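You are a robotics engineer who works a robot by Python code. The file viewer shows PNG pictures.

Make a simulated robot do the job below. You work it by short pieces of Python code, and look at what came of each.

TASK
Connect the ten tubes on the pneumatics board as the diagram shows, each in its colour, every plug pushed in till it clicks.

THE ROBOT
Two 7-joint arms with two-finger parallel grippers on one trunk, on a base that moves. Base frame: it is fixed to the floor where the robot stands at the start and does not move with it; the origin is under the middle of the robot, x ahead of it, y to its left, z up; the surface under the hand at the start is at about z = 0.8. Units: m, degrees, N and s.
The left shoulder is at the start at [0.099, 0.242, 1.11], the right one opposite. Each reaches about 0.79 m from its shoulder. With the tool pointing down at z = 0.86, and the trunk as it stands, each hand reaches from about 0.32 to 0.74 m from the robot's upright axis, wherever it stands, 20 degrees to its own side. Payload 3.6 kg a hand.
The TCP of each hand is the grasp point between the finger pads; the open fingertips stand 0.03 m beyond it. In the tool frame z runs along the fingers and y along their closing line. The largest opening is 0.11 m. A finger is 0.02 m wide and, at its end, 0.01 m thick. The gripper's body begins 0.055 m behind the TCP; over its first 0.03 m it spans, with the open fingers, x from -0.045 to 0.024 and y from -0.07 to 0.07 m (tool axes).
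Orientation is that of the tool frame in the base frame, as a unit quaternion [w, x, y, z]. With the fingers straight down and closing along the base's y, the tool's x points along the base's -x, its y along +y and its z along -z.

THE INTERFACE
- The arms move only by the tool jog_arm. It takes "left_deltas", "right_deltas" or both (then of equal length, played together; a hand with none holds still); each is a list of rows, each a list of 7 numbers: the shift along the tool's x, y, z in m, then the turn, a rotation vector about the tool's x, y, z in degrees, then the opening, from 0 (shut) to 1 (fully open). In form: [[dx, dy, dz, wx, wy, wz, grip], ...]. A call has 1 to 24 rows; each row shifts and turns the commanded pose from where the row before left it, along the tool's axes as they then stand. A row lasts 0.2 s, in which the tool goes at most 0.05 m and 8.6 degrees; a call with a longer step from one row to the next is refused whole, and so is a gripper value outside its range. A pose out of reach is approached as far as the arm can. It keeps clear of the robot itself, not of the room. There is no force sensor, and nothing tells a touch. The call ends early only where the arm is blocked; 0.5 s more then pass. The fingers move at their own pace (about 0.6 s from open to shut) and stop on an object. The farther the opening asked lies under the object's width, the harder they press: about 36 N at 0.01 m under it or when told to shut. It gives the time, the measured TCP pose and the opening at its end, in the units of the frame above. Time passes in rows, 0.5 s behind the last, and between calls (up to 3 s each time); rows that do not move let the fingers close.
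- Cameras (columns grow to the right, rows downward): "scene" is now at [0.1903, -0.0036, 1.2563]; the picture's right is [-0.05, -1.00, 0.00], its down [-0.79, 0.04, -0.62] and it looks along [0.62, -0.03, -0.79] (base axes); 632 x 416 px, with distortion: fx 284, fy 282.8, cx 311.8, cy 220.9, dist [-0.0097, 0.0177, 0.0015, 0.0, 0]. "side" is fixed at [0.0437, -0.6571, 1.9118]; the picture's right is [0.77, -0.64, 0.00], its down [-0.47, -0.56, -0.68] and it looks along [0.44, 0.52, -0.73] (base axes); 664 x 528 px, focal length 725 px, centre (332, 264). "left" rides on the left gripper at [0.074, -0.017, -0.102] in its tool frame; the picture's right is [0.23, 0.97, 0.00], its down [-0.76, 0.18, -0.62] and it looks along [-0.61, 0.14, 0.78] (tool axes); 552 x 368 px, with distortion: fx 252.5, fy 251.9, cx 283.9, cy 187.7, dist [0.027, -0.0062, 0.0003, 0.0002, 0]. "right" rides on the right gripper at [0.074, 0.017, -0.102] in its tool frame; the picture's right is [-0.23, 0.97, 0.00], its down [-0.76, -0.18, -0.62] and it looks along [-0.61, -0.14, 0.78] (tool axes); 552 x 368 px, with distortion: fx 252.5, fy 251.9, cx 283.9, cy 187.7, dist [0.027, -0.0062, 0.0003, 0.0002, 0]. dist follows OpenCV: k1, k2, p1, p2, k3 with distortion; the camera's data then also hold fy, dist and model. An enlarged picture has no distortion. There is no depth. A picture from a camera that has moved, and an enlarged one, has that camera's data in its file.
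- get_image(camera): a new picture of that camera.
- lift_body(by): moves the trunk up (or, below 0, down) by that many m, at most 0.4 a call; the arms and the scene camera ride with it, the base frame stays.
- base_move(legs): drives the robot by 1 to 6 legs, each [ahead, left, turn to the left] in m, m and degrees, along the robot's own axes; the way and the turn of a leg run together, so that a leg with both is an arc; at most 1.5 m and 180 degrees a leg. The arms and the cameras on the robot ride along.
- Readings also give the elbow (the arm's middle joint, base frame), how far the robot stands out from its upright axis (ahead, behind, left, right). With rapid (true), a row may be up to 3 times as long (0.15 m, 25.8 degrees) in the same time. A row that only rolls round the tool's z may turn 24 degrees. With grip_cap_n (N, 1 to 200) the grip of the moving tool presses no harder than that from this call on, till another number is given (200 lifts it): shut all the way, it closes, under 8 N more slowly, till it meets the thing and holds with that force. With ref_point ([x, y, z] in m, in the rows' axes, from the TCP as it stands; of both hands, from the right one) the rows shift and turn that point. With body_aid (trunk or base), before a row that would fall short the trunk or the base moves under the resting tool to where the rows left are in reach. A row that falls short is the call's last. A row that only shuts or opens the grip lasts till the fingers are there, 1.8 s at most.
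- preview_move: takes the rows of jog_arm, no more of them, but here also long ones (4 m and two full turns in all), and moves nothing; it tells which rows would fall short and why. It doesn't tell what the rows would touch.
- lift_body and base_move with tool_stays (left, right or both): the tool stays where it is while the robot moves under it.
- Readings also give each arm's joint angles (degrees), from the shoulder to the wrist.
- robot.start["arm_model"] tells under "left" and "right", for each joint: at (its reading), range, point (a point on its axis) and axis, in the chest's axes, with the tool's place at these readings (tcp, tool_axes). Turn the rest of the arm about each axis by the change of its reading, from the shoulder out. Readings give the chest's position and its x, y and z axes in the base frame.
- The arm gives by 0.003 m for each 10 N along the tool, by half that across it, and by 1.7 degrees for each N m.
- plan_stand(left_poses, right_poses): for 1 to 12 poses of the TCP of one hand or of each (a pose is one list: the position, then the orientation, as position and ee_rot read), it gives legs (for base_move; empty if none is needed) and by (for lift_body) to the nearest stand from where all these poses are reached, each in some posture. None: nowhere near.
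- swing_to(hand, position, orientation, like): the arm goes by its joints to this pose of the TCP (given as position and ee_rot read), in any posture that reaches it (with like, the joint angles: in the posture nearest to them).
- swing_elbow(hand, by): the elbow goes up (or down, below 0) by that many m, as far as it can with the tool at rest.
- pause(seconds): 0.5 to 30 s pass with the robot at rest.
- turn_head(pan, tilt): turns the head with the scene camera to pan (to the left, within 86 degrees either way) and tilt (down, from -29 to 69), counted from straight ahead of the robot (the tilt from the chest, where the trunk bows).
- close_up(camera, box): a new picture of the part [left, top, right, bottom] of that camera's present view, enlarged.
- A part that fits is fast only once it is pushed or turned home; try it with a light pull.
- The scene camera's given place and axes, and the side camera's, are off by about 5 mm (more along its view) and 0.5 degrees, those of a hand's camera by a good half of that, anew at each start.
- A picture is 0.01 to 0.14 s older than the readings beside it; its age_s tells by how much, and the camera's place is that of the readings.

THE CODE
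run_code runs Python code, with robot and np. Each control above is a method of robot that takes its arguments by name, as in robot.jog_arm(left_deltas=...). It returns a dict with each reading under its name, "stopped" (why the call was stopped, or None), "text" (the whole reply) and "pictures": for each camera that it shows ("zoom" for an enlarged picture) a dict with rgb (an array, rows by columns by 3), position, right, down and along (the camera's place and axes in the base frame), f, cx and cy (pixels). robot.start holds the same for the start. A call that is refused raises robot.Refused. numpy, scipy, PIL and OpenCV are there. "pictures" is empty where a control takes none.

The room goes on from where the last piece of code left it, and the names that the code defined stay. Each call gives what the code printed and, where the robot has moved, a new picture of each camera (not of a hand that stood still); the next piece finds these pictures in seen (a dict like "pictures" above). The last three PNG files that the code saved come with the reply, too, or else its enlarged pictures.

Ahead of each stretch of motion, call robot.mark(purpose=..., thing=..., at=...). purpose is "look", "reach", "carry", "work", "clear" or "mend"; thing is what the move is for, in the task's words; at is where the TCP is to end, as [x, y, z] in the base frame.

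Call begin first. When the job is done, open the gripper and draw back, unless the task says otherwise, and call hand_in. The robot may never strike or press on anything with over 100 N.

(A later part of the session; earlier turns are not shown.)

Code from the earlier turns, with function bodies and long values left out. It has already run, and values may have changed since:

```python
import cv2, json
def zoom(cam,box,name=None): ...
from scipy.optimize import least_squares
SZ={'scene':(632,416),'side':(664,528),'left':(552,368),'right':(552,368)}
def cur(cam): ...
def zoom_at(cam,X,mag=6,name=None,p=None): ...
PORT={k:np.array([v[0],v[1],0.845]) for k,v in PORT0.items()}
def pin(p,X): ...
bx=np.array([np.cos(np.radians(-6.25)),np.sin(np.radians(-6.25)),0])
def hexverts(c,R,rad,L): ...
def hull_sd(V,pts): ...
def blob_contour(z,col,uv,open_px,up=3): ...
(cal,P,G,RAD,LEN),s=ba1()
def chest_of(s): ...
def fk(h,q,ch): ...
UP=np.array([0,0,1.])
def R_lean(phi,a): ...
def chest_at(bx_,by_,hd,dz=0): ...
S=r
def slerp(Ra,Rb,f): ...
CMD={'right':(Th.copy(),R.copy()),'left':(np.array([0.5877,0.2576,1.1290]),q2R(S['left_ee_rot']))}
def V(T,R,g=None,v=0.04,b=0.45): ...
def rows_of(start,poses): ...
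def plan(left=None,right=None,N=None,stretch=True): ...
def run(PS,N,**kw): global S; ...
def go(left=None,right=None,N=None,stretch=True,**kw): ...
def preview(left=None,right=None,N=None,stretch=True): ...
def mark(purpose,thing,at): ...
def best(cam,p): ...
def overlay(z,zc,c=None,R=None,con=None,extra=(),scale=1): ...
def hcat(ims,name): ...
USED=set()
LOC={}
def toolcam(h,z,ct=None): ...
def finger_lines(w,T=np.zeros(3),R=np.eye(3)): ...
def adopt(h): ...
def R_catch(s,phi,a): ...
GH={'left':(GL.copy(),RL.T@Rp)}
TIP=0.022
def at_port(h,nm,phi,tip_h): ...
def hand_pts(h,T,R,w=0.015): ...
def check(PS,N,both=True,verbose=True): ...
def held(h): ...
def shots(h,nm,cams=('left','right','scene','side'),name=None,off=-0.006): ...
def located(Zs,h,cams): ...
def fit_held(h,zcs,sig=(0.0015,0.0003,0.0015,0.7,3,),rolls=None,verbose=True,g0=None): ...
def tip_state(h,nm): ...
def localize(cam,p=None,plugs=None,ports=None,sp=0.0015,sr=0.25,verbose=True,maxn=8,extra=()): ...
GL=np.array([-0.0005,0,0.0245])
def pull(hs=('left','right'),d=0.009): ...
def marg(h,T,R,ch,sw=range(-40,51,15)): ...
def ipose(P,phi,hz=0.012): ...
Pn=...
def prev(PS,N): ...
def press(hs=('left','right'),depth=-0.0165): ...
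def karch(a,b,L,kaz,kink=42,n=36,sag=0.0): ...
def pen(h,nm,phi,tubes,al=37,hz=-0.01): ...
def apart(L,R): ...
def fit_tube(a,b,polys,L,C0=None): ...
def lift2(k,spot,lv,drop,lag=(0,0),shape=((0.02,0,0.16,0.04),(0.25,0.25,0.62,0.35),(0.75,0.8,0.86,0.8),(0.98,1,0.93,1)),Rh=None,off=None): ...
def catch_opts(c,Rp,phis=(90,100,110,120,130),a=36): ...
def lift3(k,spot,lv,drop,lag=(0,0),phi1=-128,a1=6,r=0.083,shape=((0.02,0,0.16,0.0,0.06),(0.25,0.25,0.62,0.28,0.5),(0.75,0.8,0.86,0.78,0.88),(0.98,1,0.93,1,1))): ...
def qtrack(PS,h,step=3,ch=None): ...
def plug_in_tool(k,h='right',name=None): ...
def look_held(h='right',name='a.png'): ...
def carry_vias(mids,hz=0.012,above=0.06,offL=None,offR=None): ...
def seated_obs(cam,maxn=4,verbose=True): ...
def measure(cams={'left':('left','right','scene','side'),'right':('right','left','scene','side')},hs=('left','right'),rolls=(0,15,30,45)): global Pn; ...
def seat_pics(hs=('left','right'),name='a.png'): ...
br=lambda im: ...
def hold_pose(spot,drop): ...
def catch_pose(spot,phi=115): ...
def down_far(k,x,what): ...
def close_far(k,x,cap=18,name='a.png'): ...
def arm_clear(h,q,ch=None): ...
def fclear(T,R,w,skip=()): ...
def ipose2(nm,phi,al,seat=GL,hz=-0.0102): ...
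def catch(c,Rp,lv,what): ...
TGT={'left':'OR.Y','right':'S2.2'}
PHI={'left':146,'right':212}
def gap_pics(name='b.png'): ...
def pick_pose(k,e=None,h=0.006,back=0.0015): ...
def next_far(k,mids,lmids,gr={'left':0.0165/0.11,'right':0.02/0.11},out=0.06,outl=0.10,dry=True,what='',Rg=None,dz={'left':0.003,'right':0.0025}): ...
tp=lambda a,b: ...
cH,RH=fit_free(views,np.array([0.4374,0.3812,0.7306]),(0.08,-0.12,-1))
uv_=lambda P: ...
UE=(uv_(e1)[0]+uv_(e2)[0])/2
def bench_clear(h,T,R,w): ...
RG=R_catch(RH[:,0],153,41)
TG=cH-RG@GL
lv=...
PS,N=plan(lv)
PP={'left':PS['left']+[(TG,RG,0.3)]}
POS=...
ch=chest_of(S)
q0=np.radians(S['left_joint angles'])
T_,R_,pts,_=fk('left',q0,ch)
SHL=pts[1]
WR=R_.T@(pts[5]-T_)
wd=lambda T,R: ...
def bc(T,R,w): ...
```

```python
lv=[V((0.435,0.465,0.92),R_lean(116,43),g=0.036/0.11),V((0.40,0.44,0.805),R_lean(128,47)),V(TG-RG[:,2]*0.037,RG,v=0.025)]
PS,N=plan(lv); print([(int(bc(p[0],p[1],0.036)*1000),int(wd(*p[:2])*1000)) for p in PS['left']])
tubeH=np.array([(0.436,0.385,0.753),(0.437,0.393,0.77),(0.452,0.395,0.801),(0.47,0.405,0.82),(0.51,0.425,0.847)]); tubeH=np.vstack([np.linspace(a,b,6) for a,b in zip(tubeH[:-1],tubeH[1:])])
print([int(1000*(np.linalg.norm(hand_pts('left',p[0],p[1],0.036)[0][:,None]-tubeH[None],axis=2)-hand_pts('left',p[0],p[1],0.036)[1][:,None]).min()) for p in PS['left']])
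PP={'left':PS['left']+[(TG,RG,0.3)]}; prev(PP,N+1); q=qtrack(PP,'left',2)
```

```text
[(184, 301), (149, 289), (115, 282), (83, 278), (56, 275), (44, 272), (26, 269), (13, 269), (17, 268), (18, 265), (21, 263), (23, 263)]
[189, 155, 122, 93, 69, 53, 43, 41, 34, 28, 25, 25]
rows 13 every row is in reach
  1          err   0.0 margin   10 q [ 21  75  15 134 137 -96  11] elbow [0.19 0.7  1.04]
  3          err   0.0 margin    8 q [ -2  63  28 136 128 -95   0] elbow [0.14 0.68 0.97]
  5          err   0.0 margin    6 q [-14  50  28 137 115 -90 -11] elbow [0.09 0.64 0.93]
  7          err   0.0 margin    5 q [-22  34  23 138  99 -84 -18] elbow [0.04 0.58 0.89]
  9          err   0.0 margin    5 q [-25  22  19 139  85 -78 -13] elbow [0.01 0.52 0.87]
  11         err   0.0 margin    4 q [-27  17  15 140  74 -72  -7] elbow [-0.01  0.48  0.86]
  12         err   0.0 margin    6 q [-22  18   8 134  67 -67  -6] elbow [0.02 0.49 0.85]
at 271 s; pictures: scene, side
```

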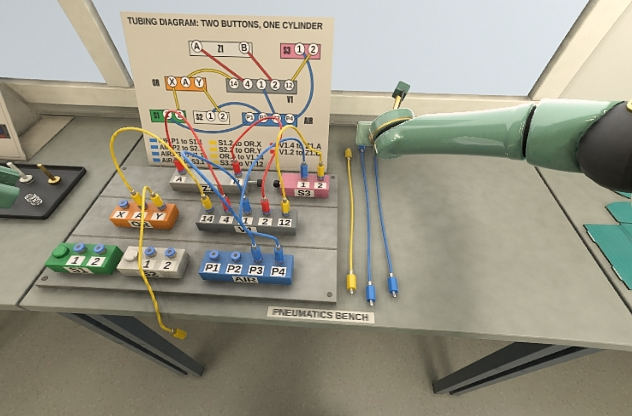

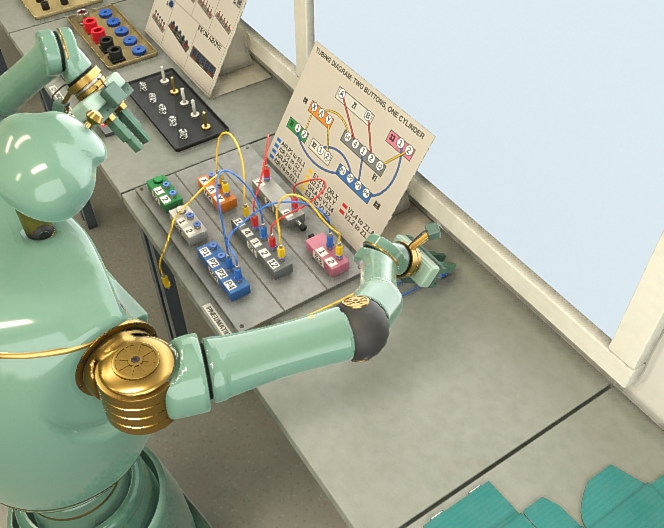

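```python
lv[1]=V((0.396,0.446,0.805),R_lean(128,47)); PS,N=plan(lv); print(min(bc(p[0],p[1],0.036) for p in PS['left']),min(wd(*p[:2]) for p in PS['left'])); r_=preview(lv)
if 'every row is in reach' in r_['text']:
    mark('mend','yellow plug that came out of S2.2',lv[-1]['T']); run(PS,N)
    T,R=CMD['left']; z=zoom_at('left',cH,4,p=best('left',cur('left'))); hcat([overlay(z,best('left',z),cH,RH,extra=finger_lines(S['left_width'],T,R))],'a.png')
```

```text
0.01689985546556877 0.2630041465564609
rows 12 every row is in reach
rows 12 t 275.0
left: at [0.4006, 0.4075, 0.7681] off [ 2.  -1.  -2.5] mm 0.24 deg w 0.0361 q [-26  12  17 139  75 -76  -9] elbow [-0.0035, 0.4611, 0.8541]
at 275 s; pictures: scene, left, side, a.png
```

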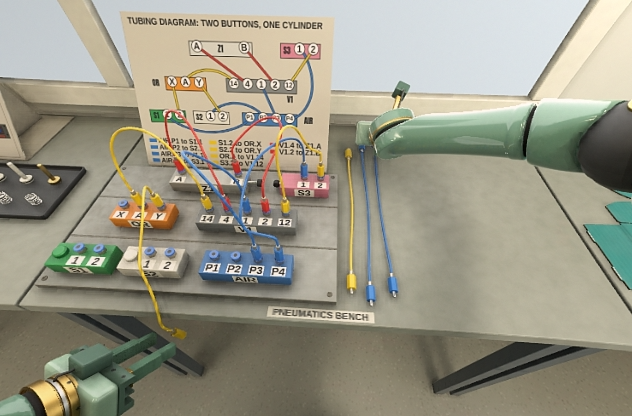

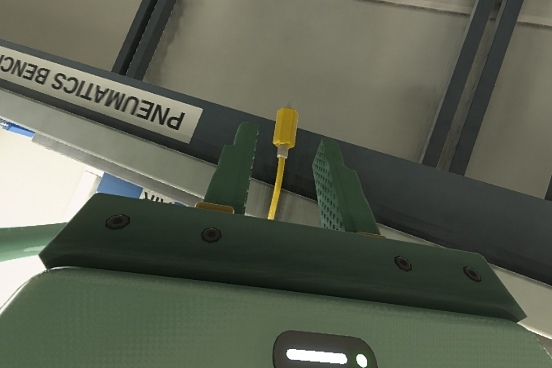

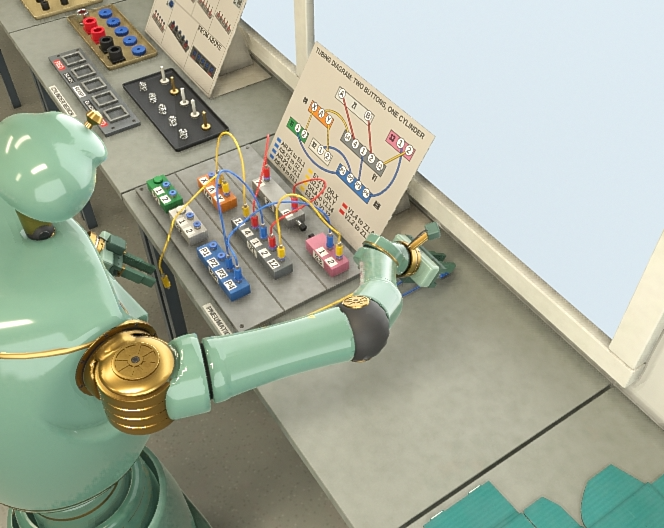

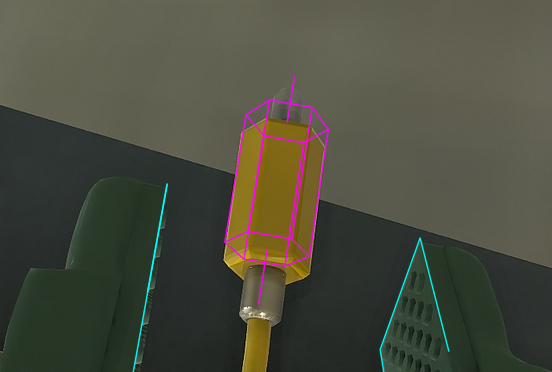

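```python
zc=best('left',z); con=blob_contour(z,'y',pin(zc,cH)[0],0.009*z['f']/((cH-zc['position'])@zc['along']))
pri=-(np.array(S['left_position'])-UP*0.0012-T)
s=least_squares(lambda x:np.r_[hull_sd(pin(zc,hexverts(cH+x,RH,RAD,LEN)),con)*0.3,(x-pri)/0.001],np.zeros(3),x_scale=0.001,loss='soft_l1'); print(s.x,pri)
CMD['left']=(T-s.x,R); GL=np.array([0.0,0,0.0252]); TG=cH-RG@GL
catch(cH,RH,[V(TG,RG,g=0.03/0.11,v=0.013)],'yellow plug that came out of S2.2')
```

```text
[0.0006 0.0005 0.0031] [-0.002   0.001   0.0037]
rows 4 t 276.2
left: at [0.4214, 0.3915, 0.7485] off [-0.  -0.4  0.8] mm 0.25 deg w 0.0305 q [-21   9  12 135  70 -76 -10] elbow [0.0172, 0.445, 0.8374]
left seat [-0.01  0.73 24.29] alpha 40.5 yaw -1.3 roll 58 shift s,y,n [-0.69  0.73 -0.58] scores [130] [206] view offs [0. 0.]
grip None 277.2
left: at [0.4218, 0.3912, 0.7499] off [ 0.4 -0.7  2.2] mm 0.25 deg w 0.013 q [-21   9  12 135  70 -76 -10] elbow [0.0172, 0.445, 0.8374]
left seat [ 0.26 -0.01 25.48] alpha 40.7 yaw -0.6 roll -4 shift s,y,n [ 0.39 -0.01 -0.01] scores [59, 59, 52, 58] [120] view offs [-0. -0.]
at 277 s; pictures: scene, left, side, a.png
```

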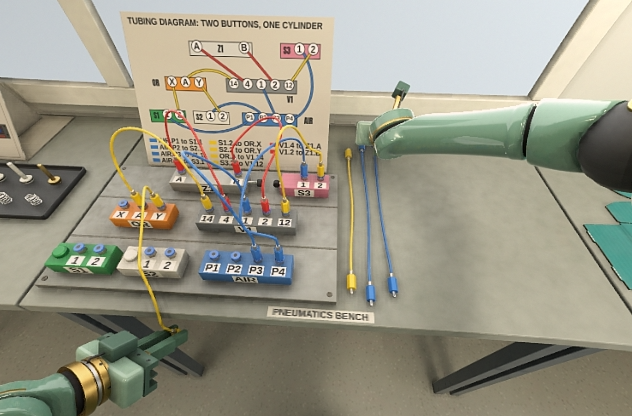

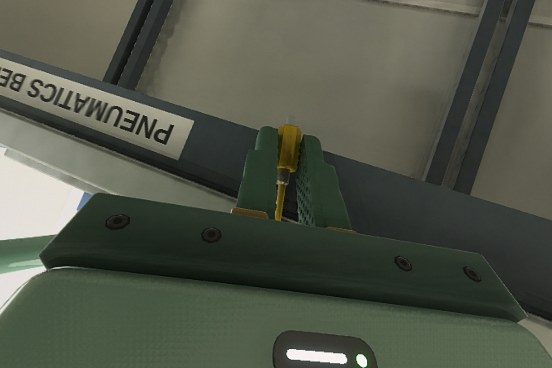

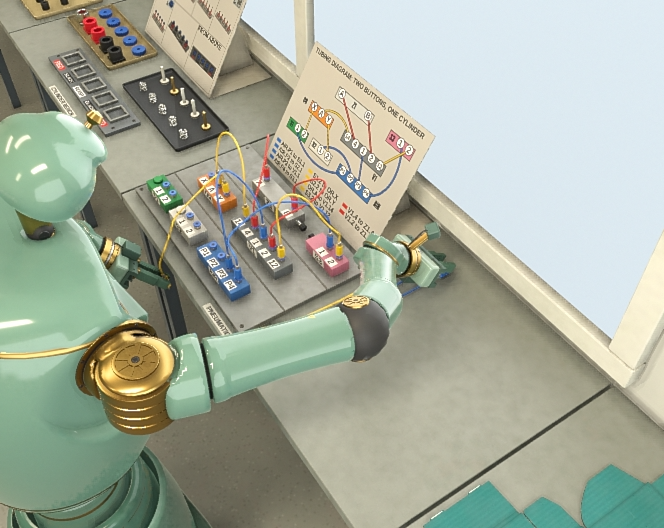

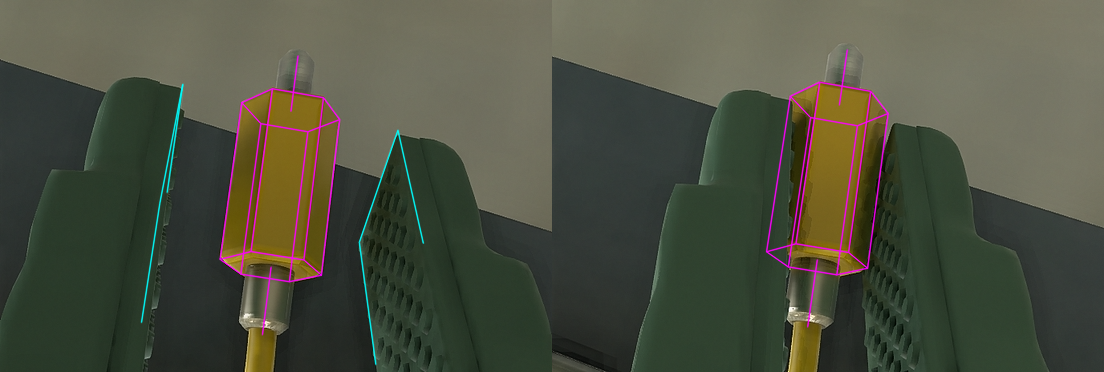

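```python
TGT['left']='S2.2'; PHI['left']=138; L=at_port('left','S2.2',138,0.012)
lv=[V((0.400,0.435,0.81),R_lean(131,48),v=0.03),V((0.425,0.445,0.915),R_lean(122,43),v=0.035),V(L[0]+[-0.015,0.005,0.04],L[1],v=0.035),V(*L,v=0.02)]
PS,N=plan(lv); print([(int(bc(p[0],p[1],0.014)*1000),int(wd(*p[:2])*1000),int(1000*np.linalg.norm(p[0]+p[1]@(GH['left'][0]-GH['left'][1][:,0]*0.022)-PORT['OR.Y']-UP*0.034))) for p in PS['left']])
tips=np.array([p[0]+p[1]@(GH['left'][0]+GH['left'][1][:,0]*TIP) for p in PS['left']]); print(np.round(np.c_[(tips-PORT['P4'])@bx,tips[:,2]],3))
o=check(PS,N); PP={'left':PS['left']+[(*at_port('left','S2.2',138,-0.018),0.0)]}; prev(PP,N+1)
```

```text
[(17, 281, 241), (11, 273, 238), (17, 265, 235), (21, 257, 228), (40, 251, 218), (55, 249, 208), (54, 249, 192), (54, 250, 170), (59, 255, 149), (52, 265, 132), (35, 274, 121), (26, 278, 116)]
[[-0.099  0.719]
 [-0.108  0.738]
 [-0.116  0.76 ]
 [-0.118  0.788]
 [-0.114  0.819]
 [-0.106  0.85 ]
 [-0.087  0.875]
 [-0.059  0.888]
 [-0.032  0.894]
 [-0.011  0.888]
 [-0.003  0.871]
 [ 0.     0.862]]
hands apart min 359 | ferrules apart max 625 end 519 | left: over things -82 diagram 262 tubes 93 | right: over things 10 diagram 49 tubes 80
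rows 13 every row is in reach
at 277 s; pictures: scene, side
```

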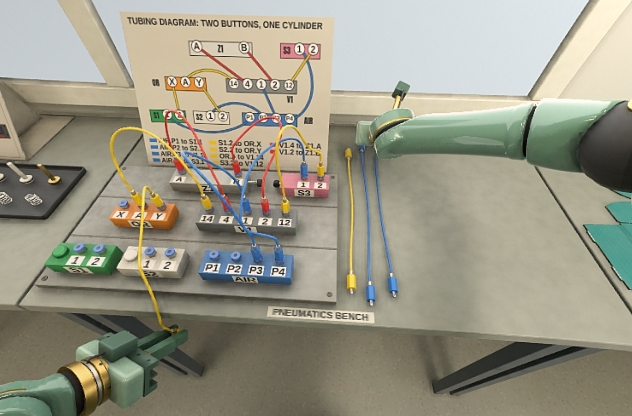

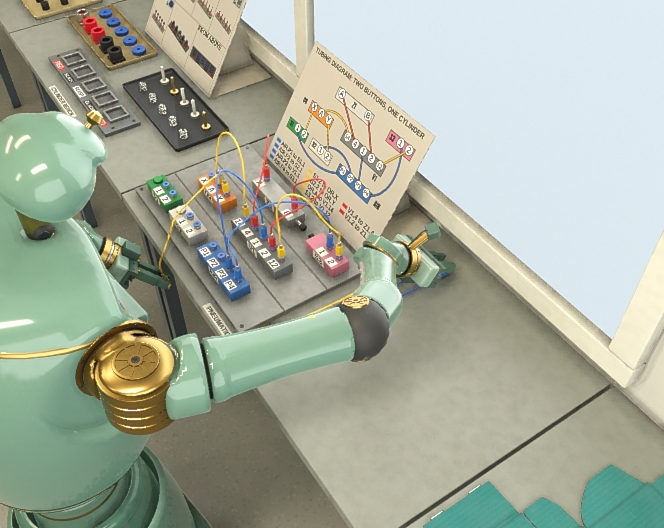

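```python
mark('mend','yellow plug back to S2.2',lv[-1]['T']); run(PS,N)
def measure1(h,cams):
    global Pn
    localize(h,maxn=3,sp=0.002,extra=seated_obs(h)); adopt(h); localize('scene',maxn=1,verbose=False); Pn={c:cur(c) for c in SZ}
    Zs=shots(h,TGT[h],cams=cams); GH[h]=fit_held(h,located(Zs,h,cams),rolls=(0,15,30,45))
    shots(h,TGT[h],cams=cams,name='a.png'); print('   ',h,TGT[h],'tip - port mm',np.round(tip_state(h,TGT[h]),1),'axis',np.round(held(h)[1][:,0],3))
measure1('left',('left','scene','side'))
```

```text
rows 12 t 280.0
left: at [0.5219, 0.3876, 0.905] off [0.8 0.5 1.6] mm 0.53 deg w 0.013 q [ 31  58 -19 136  88 -85  31] elbow [0.2341, 0.6596, 0.9468]
   OR.Y [0.5 0. ] 0.93
   OR.A [-0.4  0. ] 0.58
   V1.2 [0.4 2.1] 0.84
   V1.12 [0.6 2.3] 0.88
   S3.2 [-0.2 -2.6] 0.98
left seen ['S2.1', 'S2.2', 'P1', 'P2', 'OR.X', 'OR.Y*', 'V1.2*', 'V1.12*'] dropped ['S3.2*'] rms 0.45 
   true-cmd mm [0.5 0.7 0.3] deg [-0.47 -0.07 -0.05]
left seat [ 0.03  0.04 25.76] alpha 40.4 yaw -0.2 roll -3 shift s,y,n [0.06 0.04 0.35] scores [189, 188, 153, 186] [127, 66, 92] view offs [-0.   -0.    0.15 -0.2  -0.13 -0.17]
    left S2.2 tip - port mm [ 1.   0.1 12.4] axis [ 0.01  -0.007 -1.   ]
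at 280 s; pictures: scene, left, side, a.png
```

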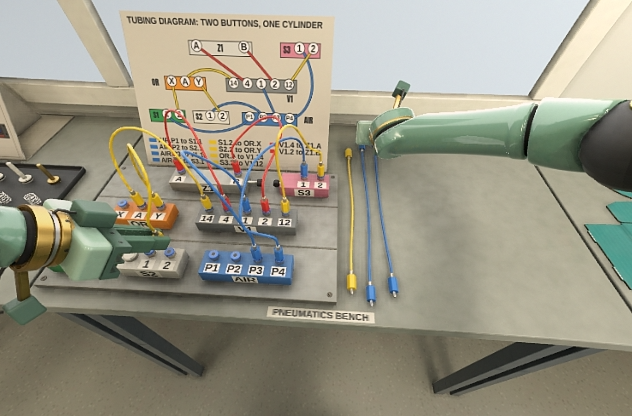

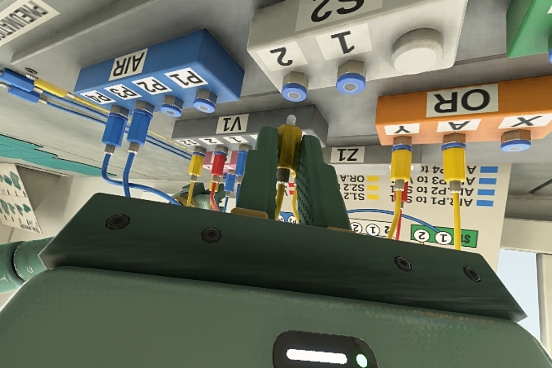

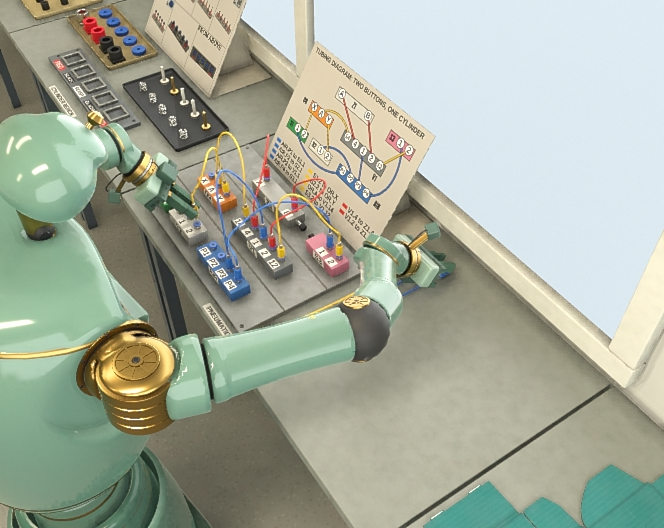

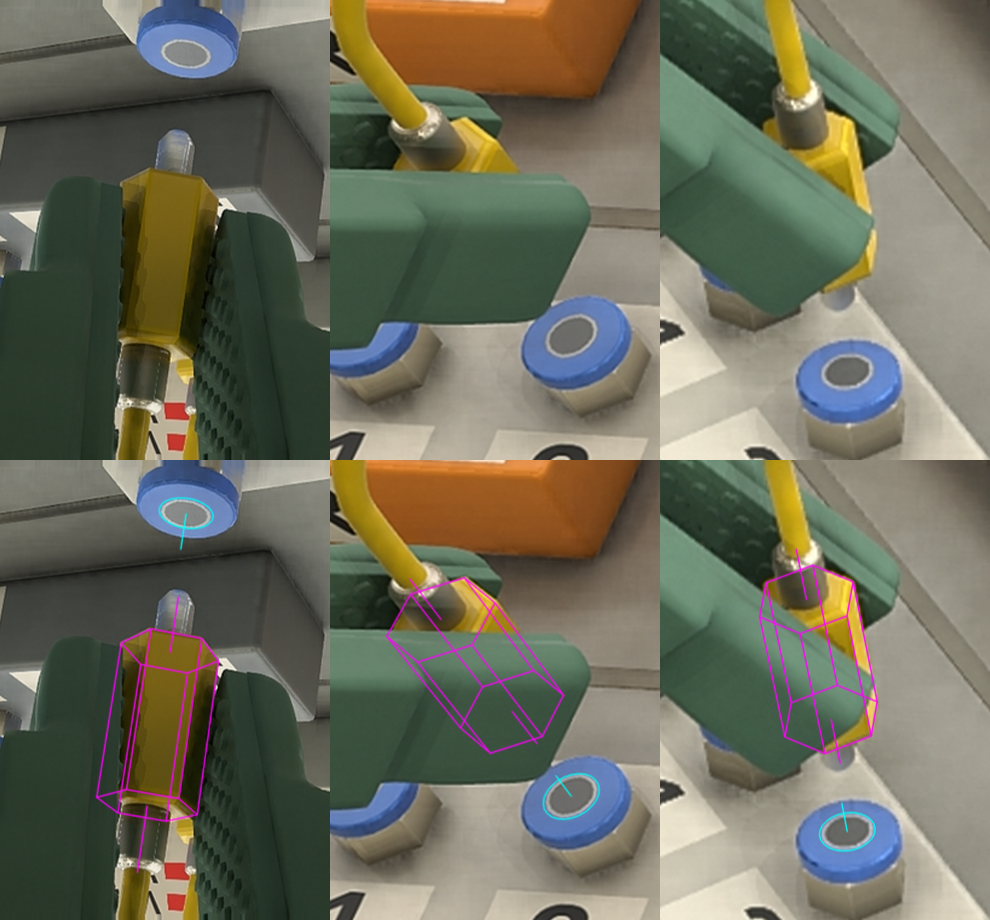

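```python
T1,R1=at_port('left','S2.2',138,0.003); T2,_=at_port('left','S2.2',138,-0.0182); USED.add('S2.2')
mark('work','press the plug home in S2.2',T2); go(left=[V(T1,R1,v=0.006,b=0.15),V(T2,R1,v=0.004)]); seat_pics(('left',))
def gap1(h):
    return zoom_at(h,GH[h][0]+GH[h][1][:,0]*0.012,6,p=toolcam(h,cur(h)))['rgb']
gA=gap1('left'); sA=zoom_at('side',PORT['S2.2']+UP*0.005,6,p=best('side',cur('side')))['rgb'][150:380,200:460]; hcat([br(gA),cv2.resize(sA,None,fx=2,fy=2)],'b.png')
```

```text
rows 8 t 281.8
left: at [0.5191, 0.3867, 0.8828] off [-1.8 -0.5  9.4] mm 0.92 deg w 0.013 q [ 26  56 -19 135  83 -83  28] elbow [0.2199, 0.6531, 0.9345]
left seen ['S2.1', 'P1', 'P2', 'OR.X', 'OR.Y*', 'V1.2*', 'V1.12*'] dropped [] rms 0.58 
   true-cmd mm [-0.6  0.2  8. ] deg [-0.26 -0.81  0.07]
     left S2.2 tip - port mm [ -0.    0.1 -10. ]
at 282 s; pictures: scene, left, side, a.png, b.png
```

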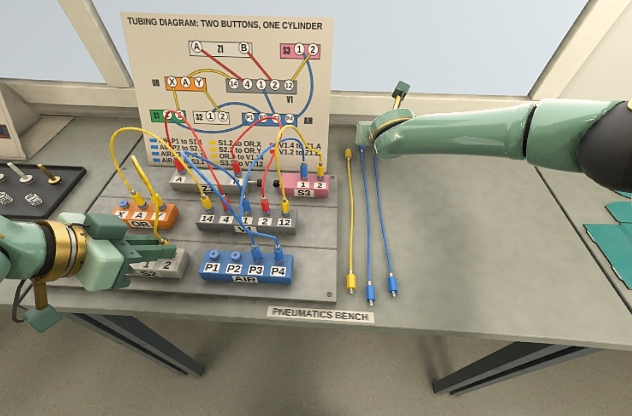

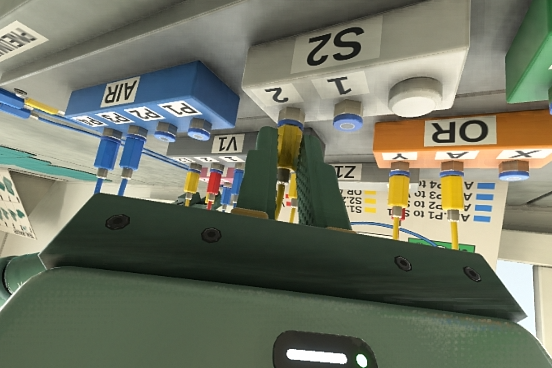

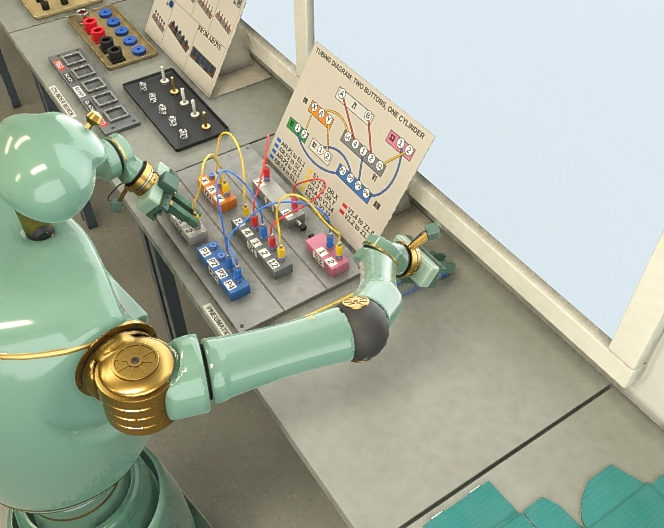

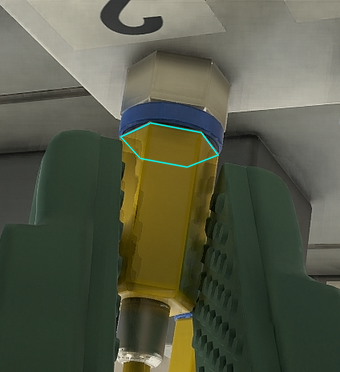

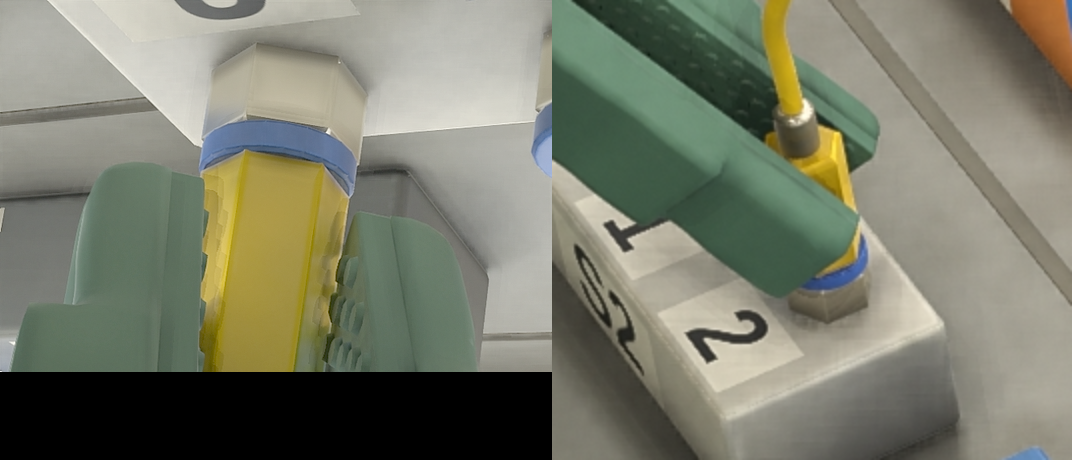

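```python
def vshift(a,b,box=(20,135,215,350)):
    """how far (mm) the fitting moved in the hand's enlarged picture"""
    f=lambda im:cv2.GaussianBlur(im.astype(np.float32),(0,0),1.0)
    t=f(a)[box[0]+20:box[1],box[2]:box[3]]; m=cv2.matchTemplate(f(b)[0:box[1]+20,box[2]-15:box[3]+15],t,cv2.TM_SQDIFF); j,i=np.unravel_index(m.argmin(),m.shape)
    sub_=lambda l,c_,r:0.5*(l-r)/(l-2*c_+r)
    dy=j-(box[0]+20)+(sub_(m[j-1,i],m[j,i],m[j+1,i]) if 0<j<m.shape[0]-1 else 0); return round(float(-dy/9.0),2),int(i-15)
pull(('left',),d=0.0125); seat_pics(('left',)); gB=gap1('left'); hcat([br(gA),br(gB)],'b.png'); print('rose by mm',vshift(gA,gB))
```

```text
rows 3 t 282.9
left: at [0.5214, 0.386, 0.8843] off [ 0.5 -1.2 -1.6] mm 0.31 deg w 0.013 q [ 28  56 -20 136  85 -85  30] elbow [0.227, 0.6515, 0.9335]
left seen ['S2.1', 'P1', 'P2', 'OR.X', 'OR.Y*', 'V1.2*', 'V1.12*'] dropped [] rms 0.5 
   true-cmd mm [-0.1 -0.1 -3.6] deg [0.26 0.06 0.03]
     left S2.2 tip - port mm [-0.1  0.1 -9.4]
rose by mm (0.83, 1)
at 283 s; pictures: scene, side, a.png, b.png
```

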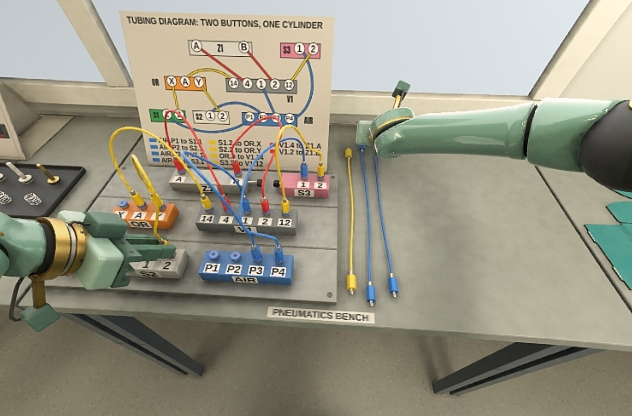

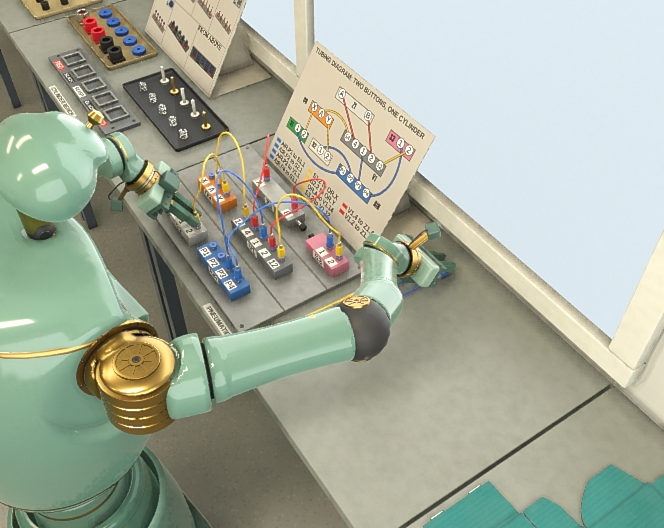

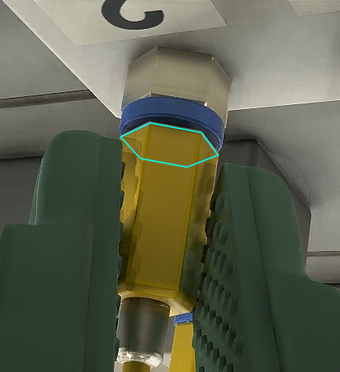

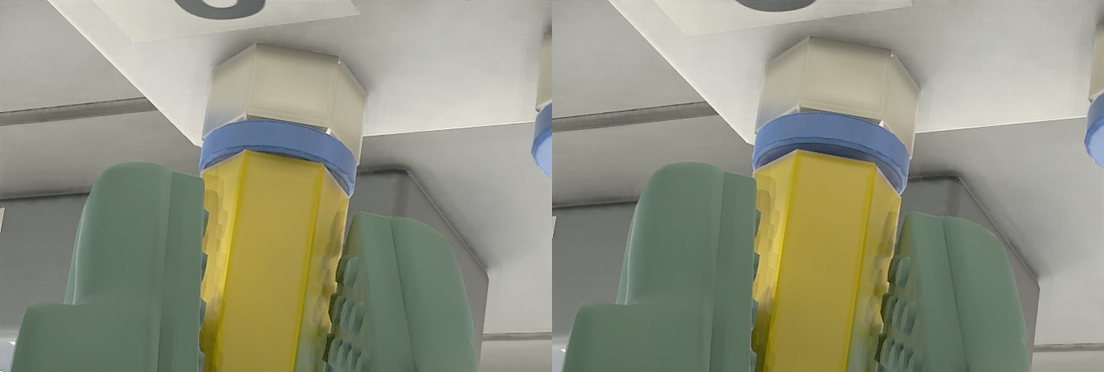

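```python
S=robot.pause(seconds=1.0); gC=gap1('left'); print('rose by mm',vshift(gA,gC)); seat_pics(('left',))
```

```text
rose by mm (1.29, 2)
left seen ['S2.1', 'P1', 'P2', 'OR.X', 'OR.Y*', 'V1.2*', 'V1.12*'] dropped [] rms 0.53 
   true-cmd mm [-0.1 -0.  -3.1] deg [0.25 0.08 0.01]
     left S2.2 tip - port mm [-0.1  0.2 -8.9]
at 284 s; pictures: scene, side, a.png
```

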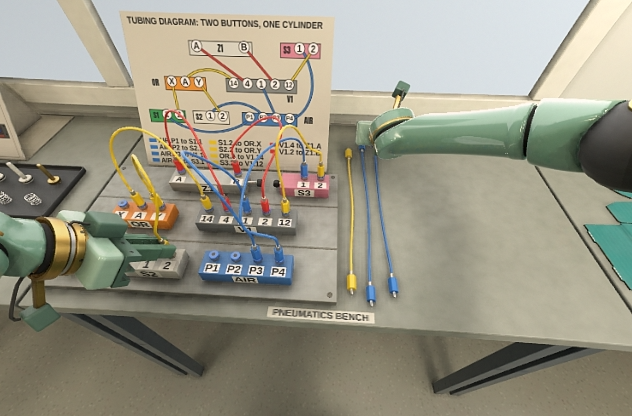

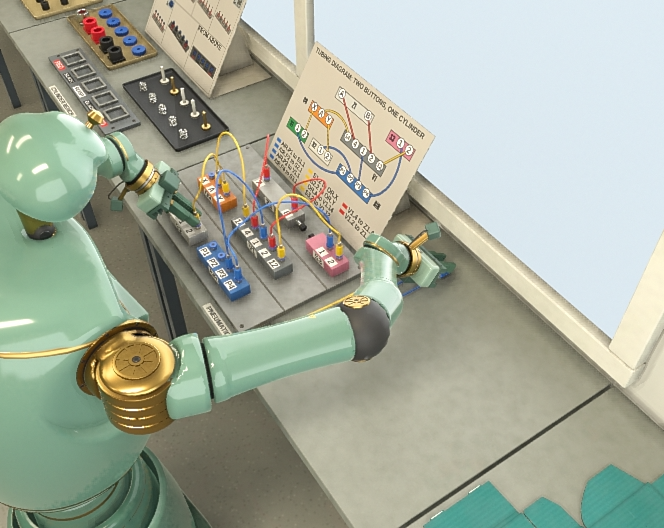

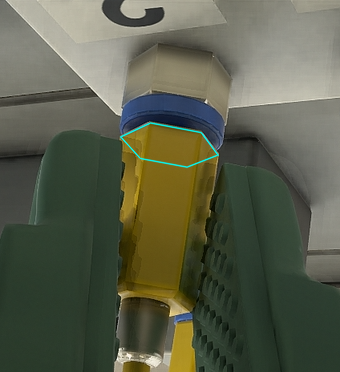

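```python
def where(h):
    L=localize(h,maxn=2,sp=0.004,extra=seated_obs(h,verbose=False),verbose=False); Rp=L['R']@GH[h][1]; c=L['T']+L['R']@GH[h][0]; LOC[h]['d']=np.zeros(6)
    tip=(c+Rp[:,0]*TIP-PORT[TGT[h]])*1000; print('t',S['time_s'],h,'tip',np.round(tip,1),'cmd tip z %.1f'%tip_state(h,TGT[h])[2],'give %.1f'%((L['T']-CMD[h][0])[2]*1000),'axis',np.round(Rp[:,0],3)); return tip
mark('mend','lift the yellow plug clear of S2.2',CMD['left'][0]+UP*0.012)
T,R=CMD['left']; run({'left':[(T+UP*d_,R,0.0) for d_ in(0.001,0.002)]},2); where('left')
```

```text
rows 2 t 284.6
left: at [0.5209, 0.3873, 0.8861] off [-0.   0.1 -1.8] mm 0.42 deg w 0.013 q [ 28  56 -20 136  85 -85  30] elbow [0.2278, 0.6542, 0.9388]
t 284.6 left tip [-0.1  0.1 -6.5] cmd tip z -3.7 give -2.8 axis [-0.004  0.004 -1.   ]
at 285 s; pictures: scene, side, 2330_zoom.png, 2331_zoom.png, 2332_zoom.png
```

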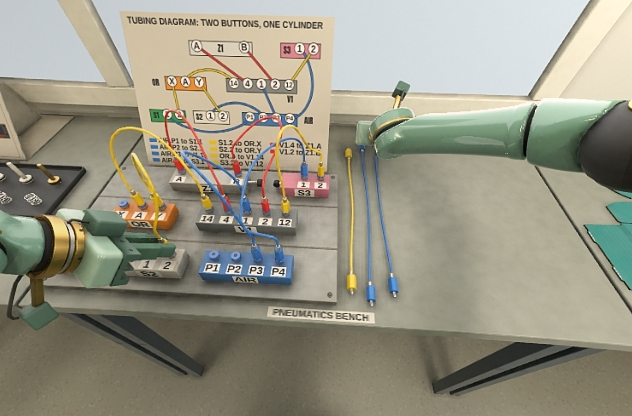

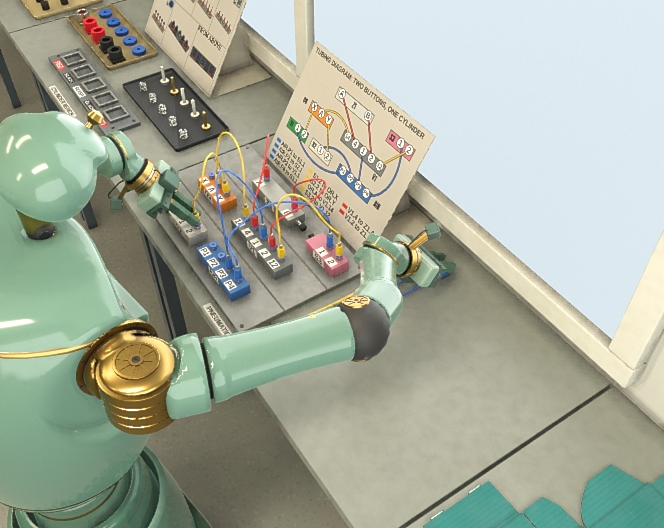

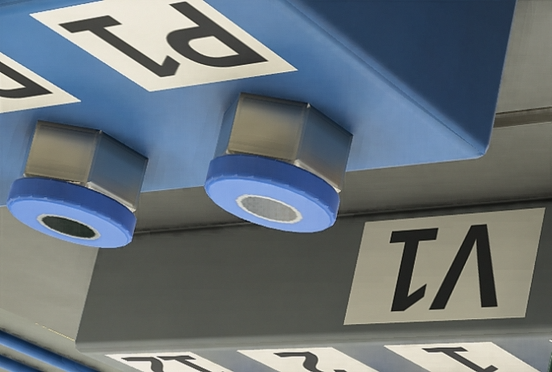

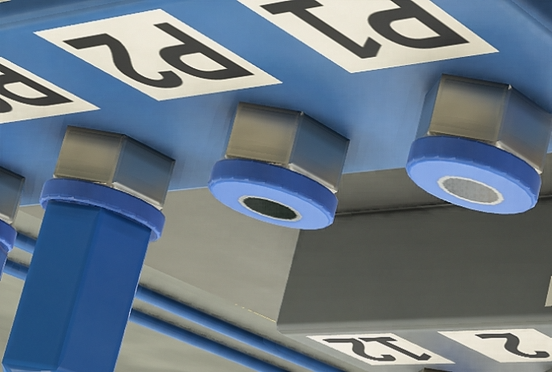

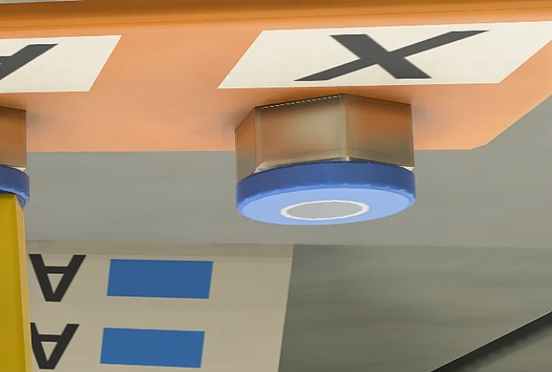

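```python
T,R=CMD['left']; run({'left':[(T+UP*d_,R,0.0) for d_ in(0.002,0.004)]},2); where('left')
T,R=CMD['left']; run({'left':[(T+UP*d_,R,0.0) for d_ in(0.003,0.006,0.008)]},3); where('left')
localize('scene',maxn=1,verbose=False); hcat([br(zoom_at('left',PORT['S2.2']+UP*0.004,6,p=best('left',cur('left')))['rgb']),zoom_at('side',PORT['S2.2']+UP*0.005,6,p=best('side',cur('side')))['rgb']],'a.png')
```

```text
rows 2 t 285.2
left: at [0.5198, 0.3856, 0.8942] off [-1.1 -1.6  2.3] mm 0.18 deg w 0.013 q [ 29  57 -20 136  86 -85  31] elbow [0.2312, 0.659, 0.9419]
t 285.2 left tip [-1.8  0.2  1.1] cmd tip z 0.3 give 0.8 axis [ 0.002  0.001 -1.   ]
rows 3 t 286.2
left: at [0.5216, 0.3858, 0.902] off [ 0.7 -1.4  2.1] mm 0.29 deg w 0.013 q [ 31  57 -20 137  88 -86  32] elbow [0.2324, 0.659, 0.945]
t 286.2 left tip [-1.  -0.4  9.1] cmd tip z 8.3 give 0.8 axis [ 0.001  0.002 -1.   ]
at 286 s; pictures: scene, left, side, a.png
```

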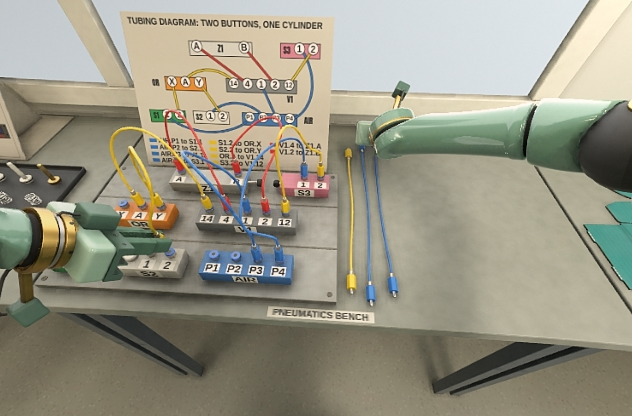

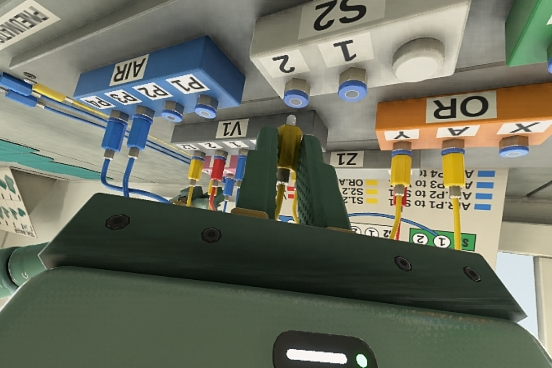

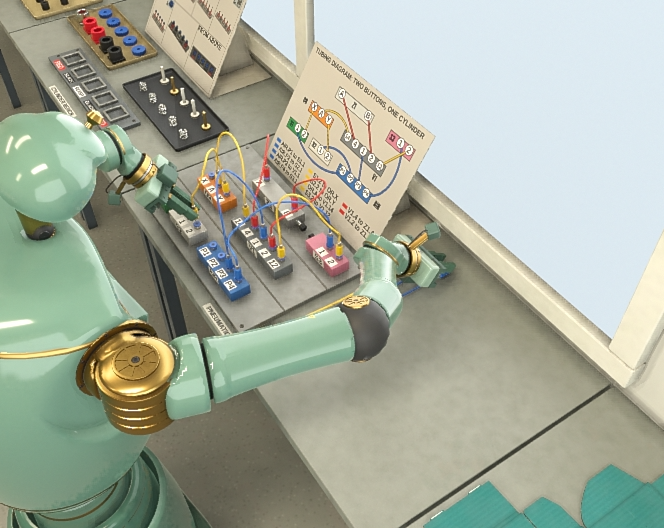

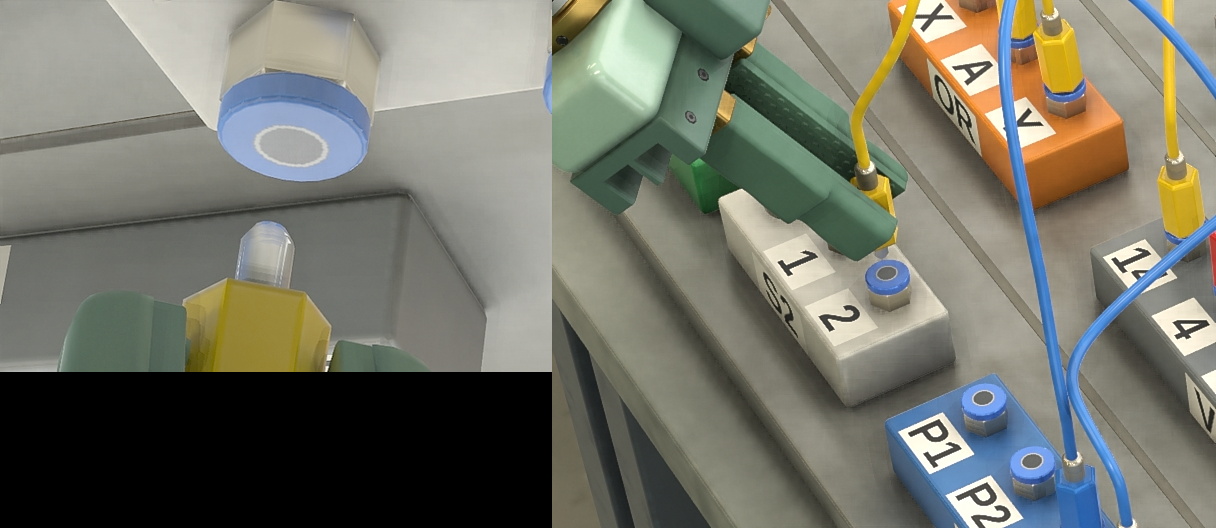

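```python
localize('left',maxn=3,sp=0.002,extra=seated_obs('left',verbose=False)); adopt('left')
mark('work','press the plug home in S2.2',at_port('left','S2.2',138,-0.017)[0])
T1,R1=at_port('left','S2.2',138,0.003); go(left=[V(T1,R1,v=0.006,b=0.15),V(at_port('left','S2.2',138,-0.006)[0],R1,v=0.004)]); where('left')
def step_to(h,d_):
    global S
    T2,R2=at_port(h,TGT[h],PHI[h],d_); S=robot.jog_arm(**{h+'_deltas':rows_of(CMD[h],[(T2,R2,0.0)])}); CMD[h]=(T2,R2); return where(h)
for d_ in(-0.009,-0.0115,-0.0135,-0.0155,-0.0175): step_to('left',d_)
gA=gap1('left'); hcat([br(gA)],'a.png')
```

```text
left seen ['S2.1', 'P1', 'P2', 'OR.X', 'OR.Y*', 'V1.2*', 'V1.12*'] dropped ['S3.2*'] rms 0.51 
   true-cmd mm [-1.1 -0.5  0.8] deg [ 0.1  -0.07  0.02]
rows 5 t 287.5
left: at [0.5205, 0.3871, 0.8882] off [-0.4 -0.1  2.6] mm 0.26 deg w 0.013 q [ 28  56 -20 136  85 -84  30] elbow [0.2269, 0.6575, 0.9345]
t 287.5 left tip [-0.1  0.1 -4.1] cmd tip z -6.0 give 1.8 axis [ 0.004 -0.001 -1.   ]
t 287.9 left tip [-0.1  0.1 -5.1] cmd tip z -9.0 give 3.8 axis [ 0.007 -0.002 -1.   ]
t 288.4 left tip [-0.1  0.1 -8.1] cmd tip z -11.5 give 3.3 axis [ 0.006 -0.003 -1.   ]
t 288.9 left tip [-0.1  0.  -9.1] cmd tip z -13.5 give 4.3 axis [ 0.007 -0.002 -1.   ]
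t 289.3 left tip [ -0.1   0.  -10. ] cmd tip z -15.5 give 5.4 axis [ 0.008 -0.003 -1.   ]
t 289.7 left tip [ -0.1   0.  -10. ] cmd tip z -17.5 give 7.3 axis [ 0.01  -0.004 -1.   ]
at 290 s; pictures: scene, left, side, a.png
```

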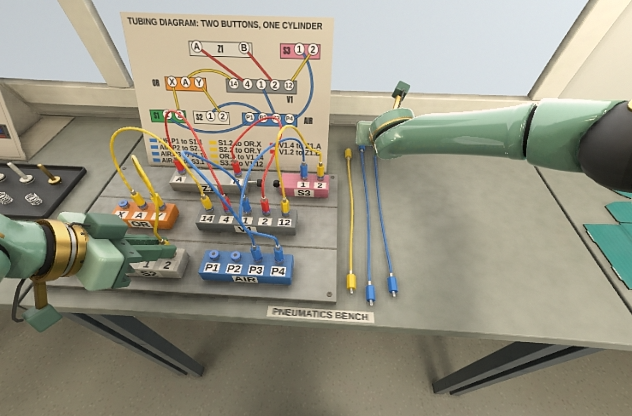

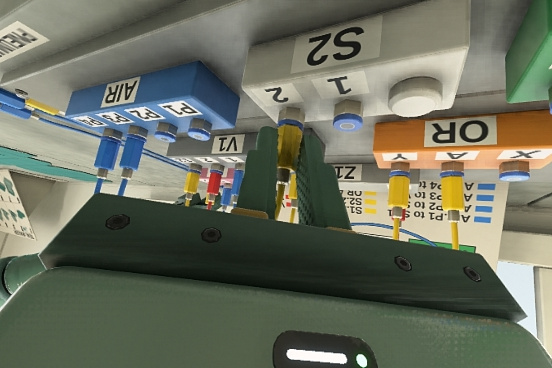

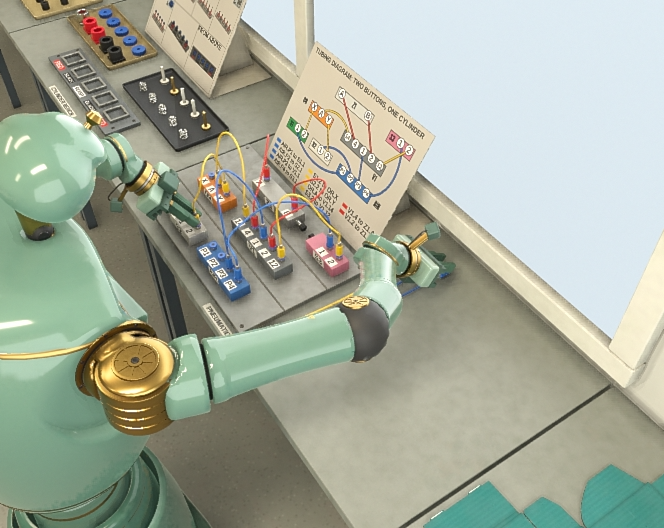

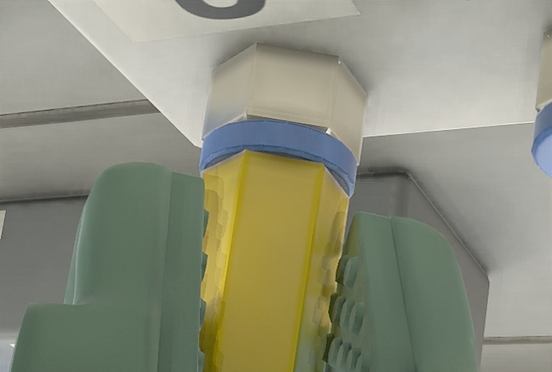

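```python
pull(('left',),d=0.0095); where('left'); gB=gap1('left'); print('rose by mm',vshift(gA,gB))
zs=zoom('scene',[70,130,200,275]); zd=zoom('side',[135,125,245,240]); hcat([zs['rgb'],zd['rgb']],'a.png'); cs,cd=best('scene',zs),best('side',zd)
hcat([br(zoom_at('left',PORT[nm]+UP*0.004,6,p=best('left',cur('left')))['rgb']) for nm in('OR.Y','P3')],'b.png')
```

```text
rows 3 t 290.6
left: at [0.521, 0.3864, 0.8825] off [ 0.1 -0.8 -1.1] mm 0.28 deg w 0.013 q [ 28  56 -20 135  85 -84  30] elbow [0.2295, 0.6541, 0.9392]
t 290.6 left tip [ -0.1   0.  -10.1] cmd tip z -8.0 give -2.0 axis [-0.003  0.002 -1.   ]
rose by mm (0.1, 0)
at 291 s; pictures: scene, side, a.png, b.png
```

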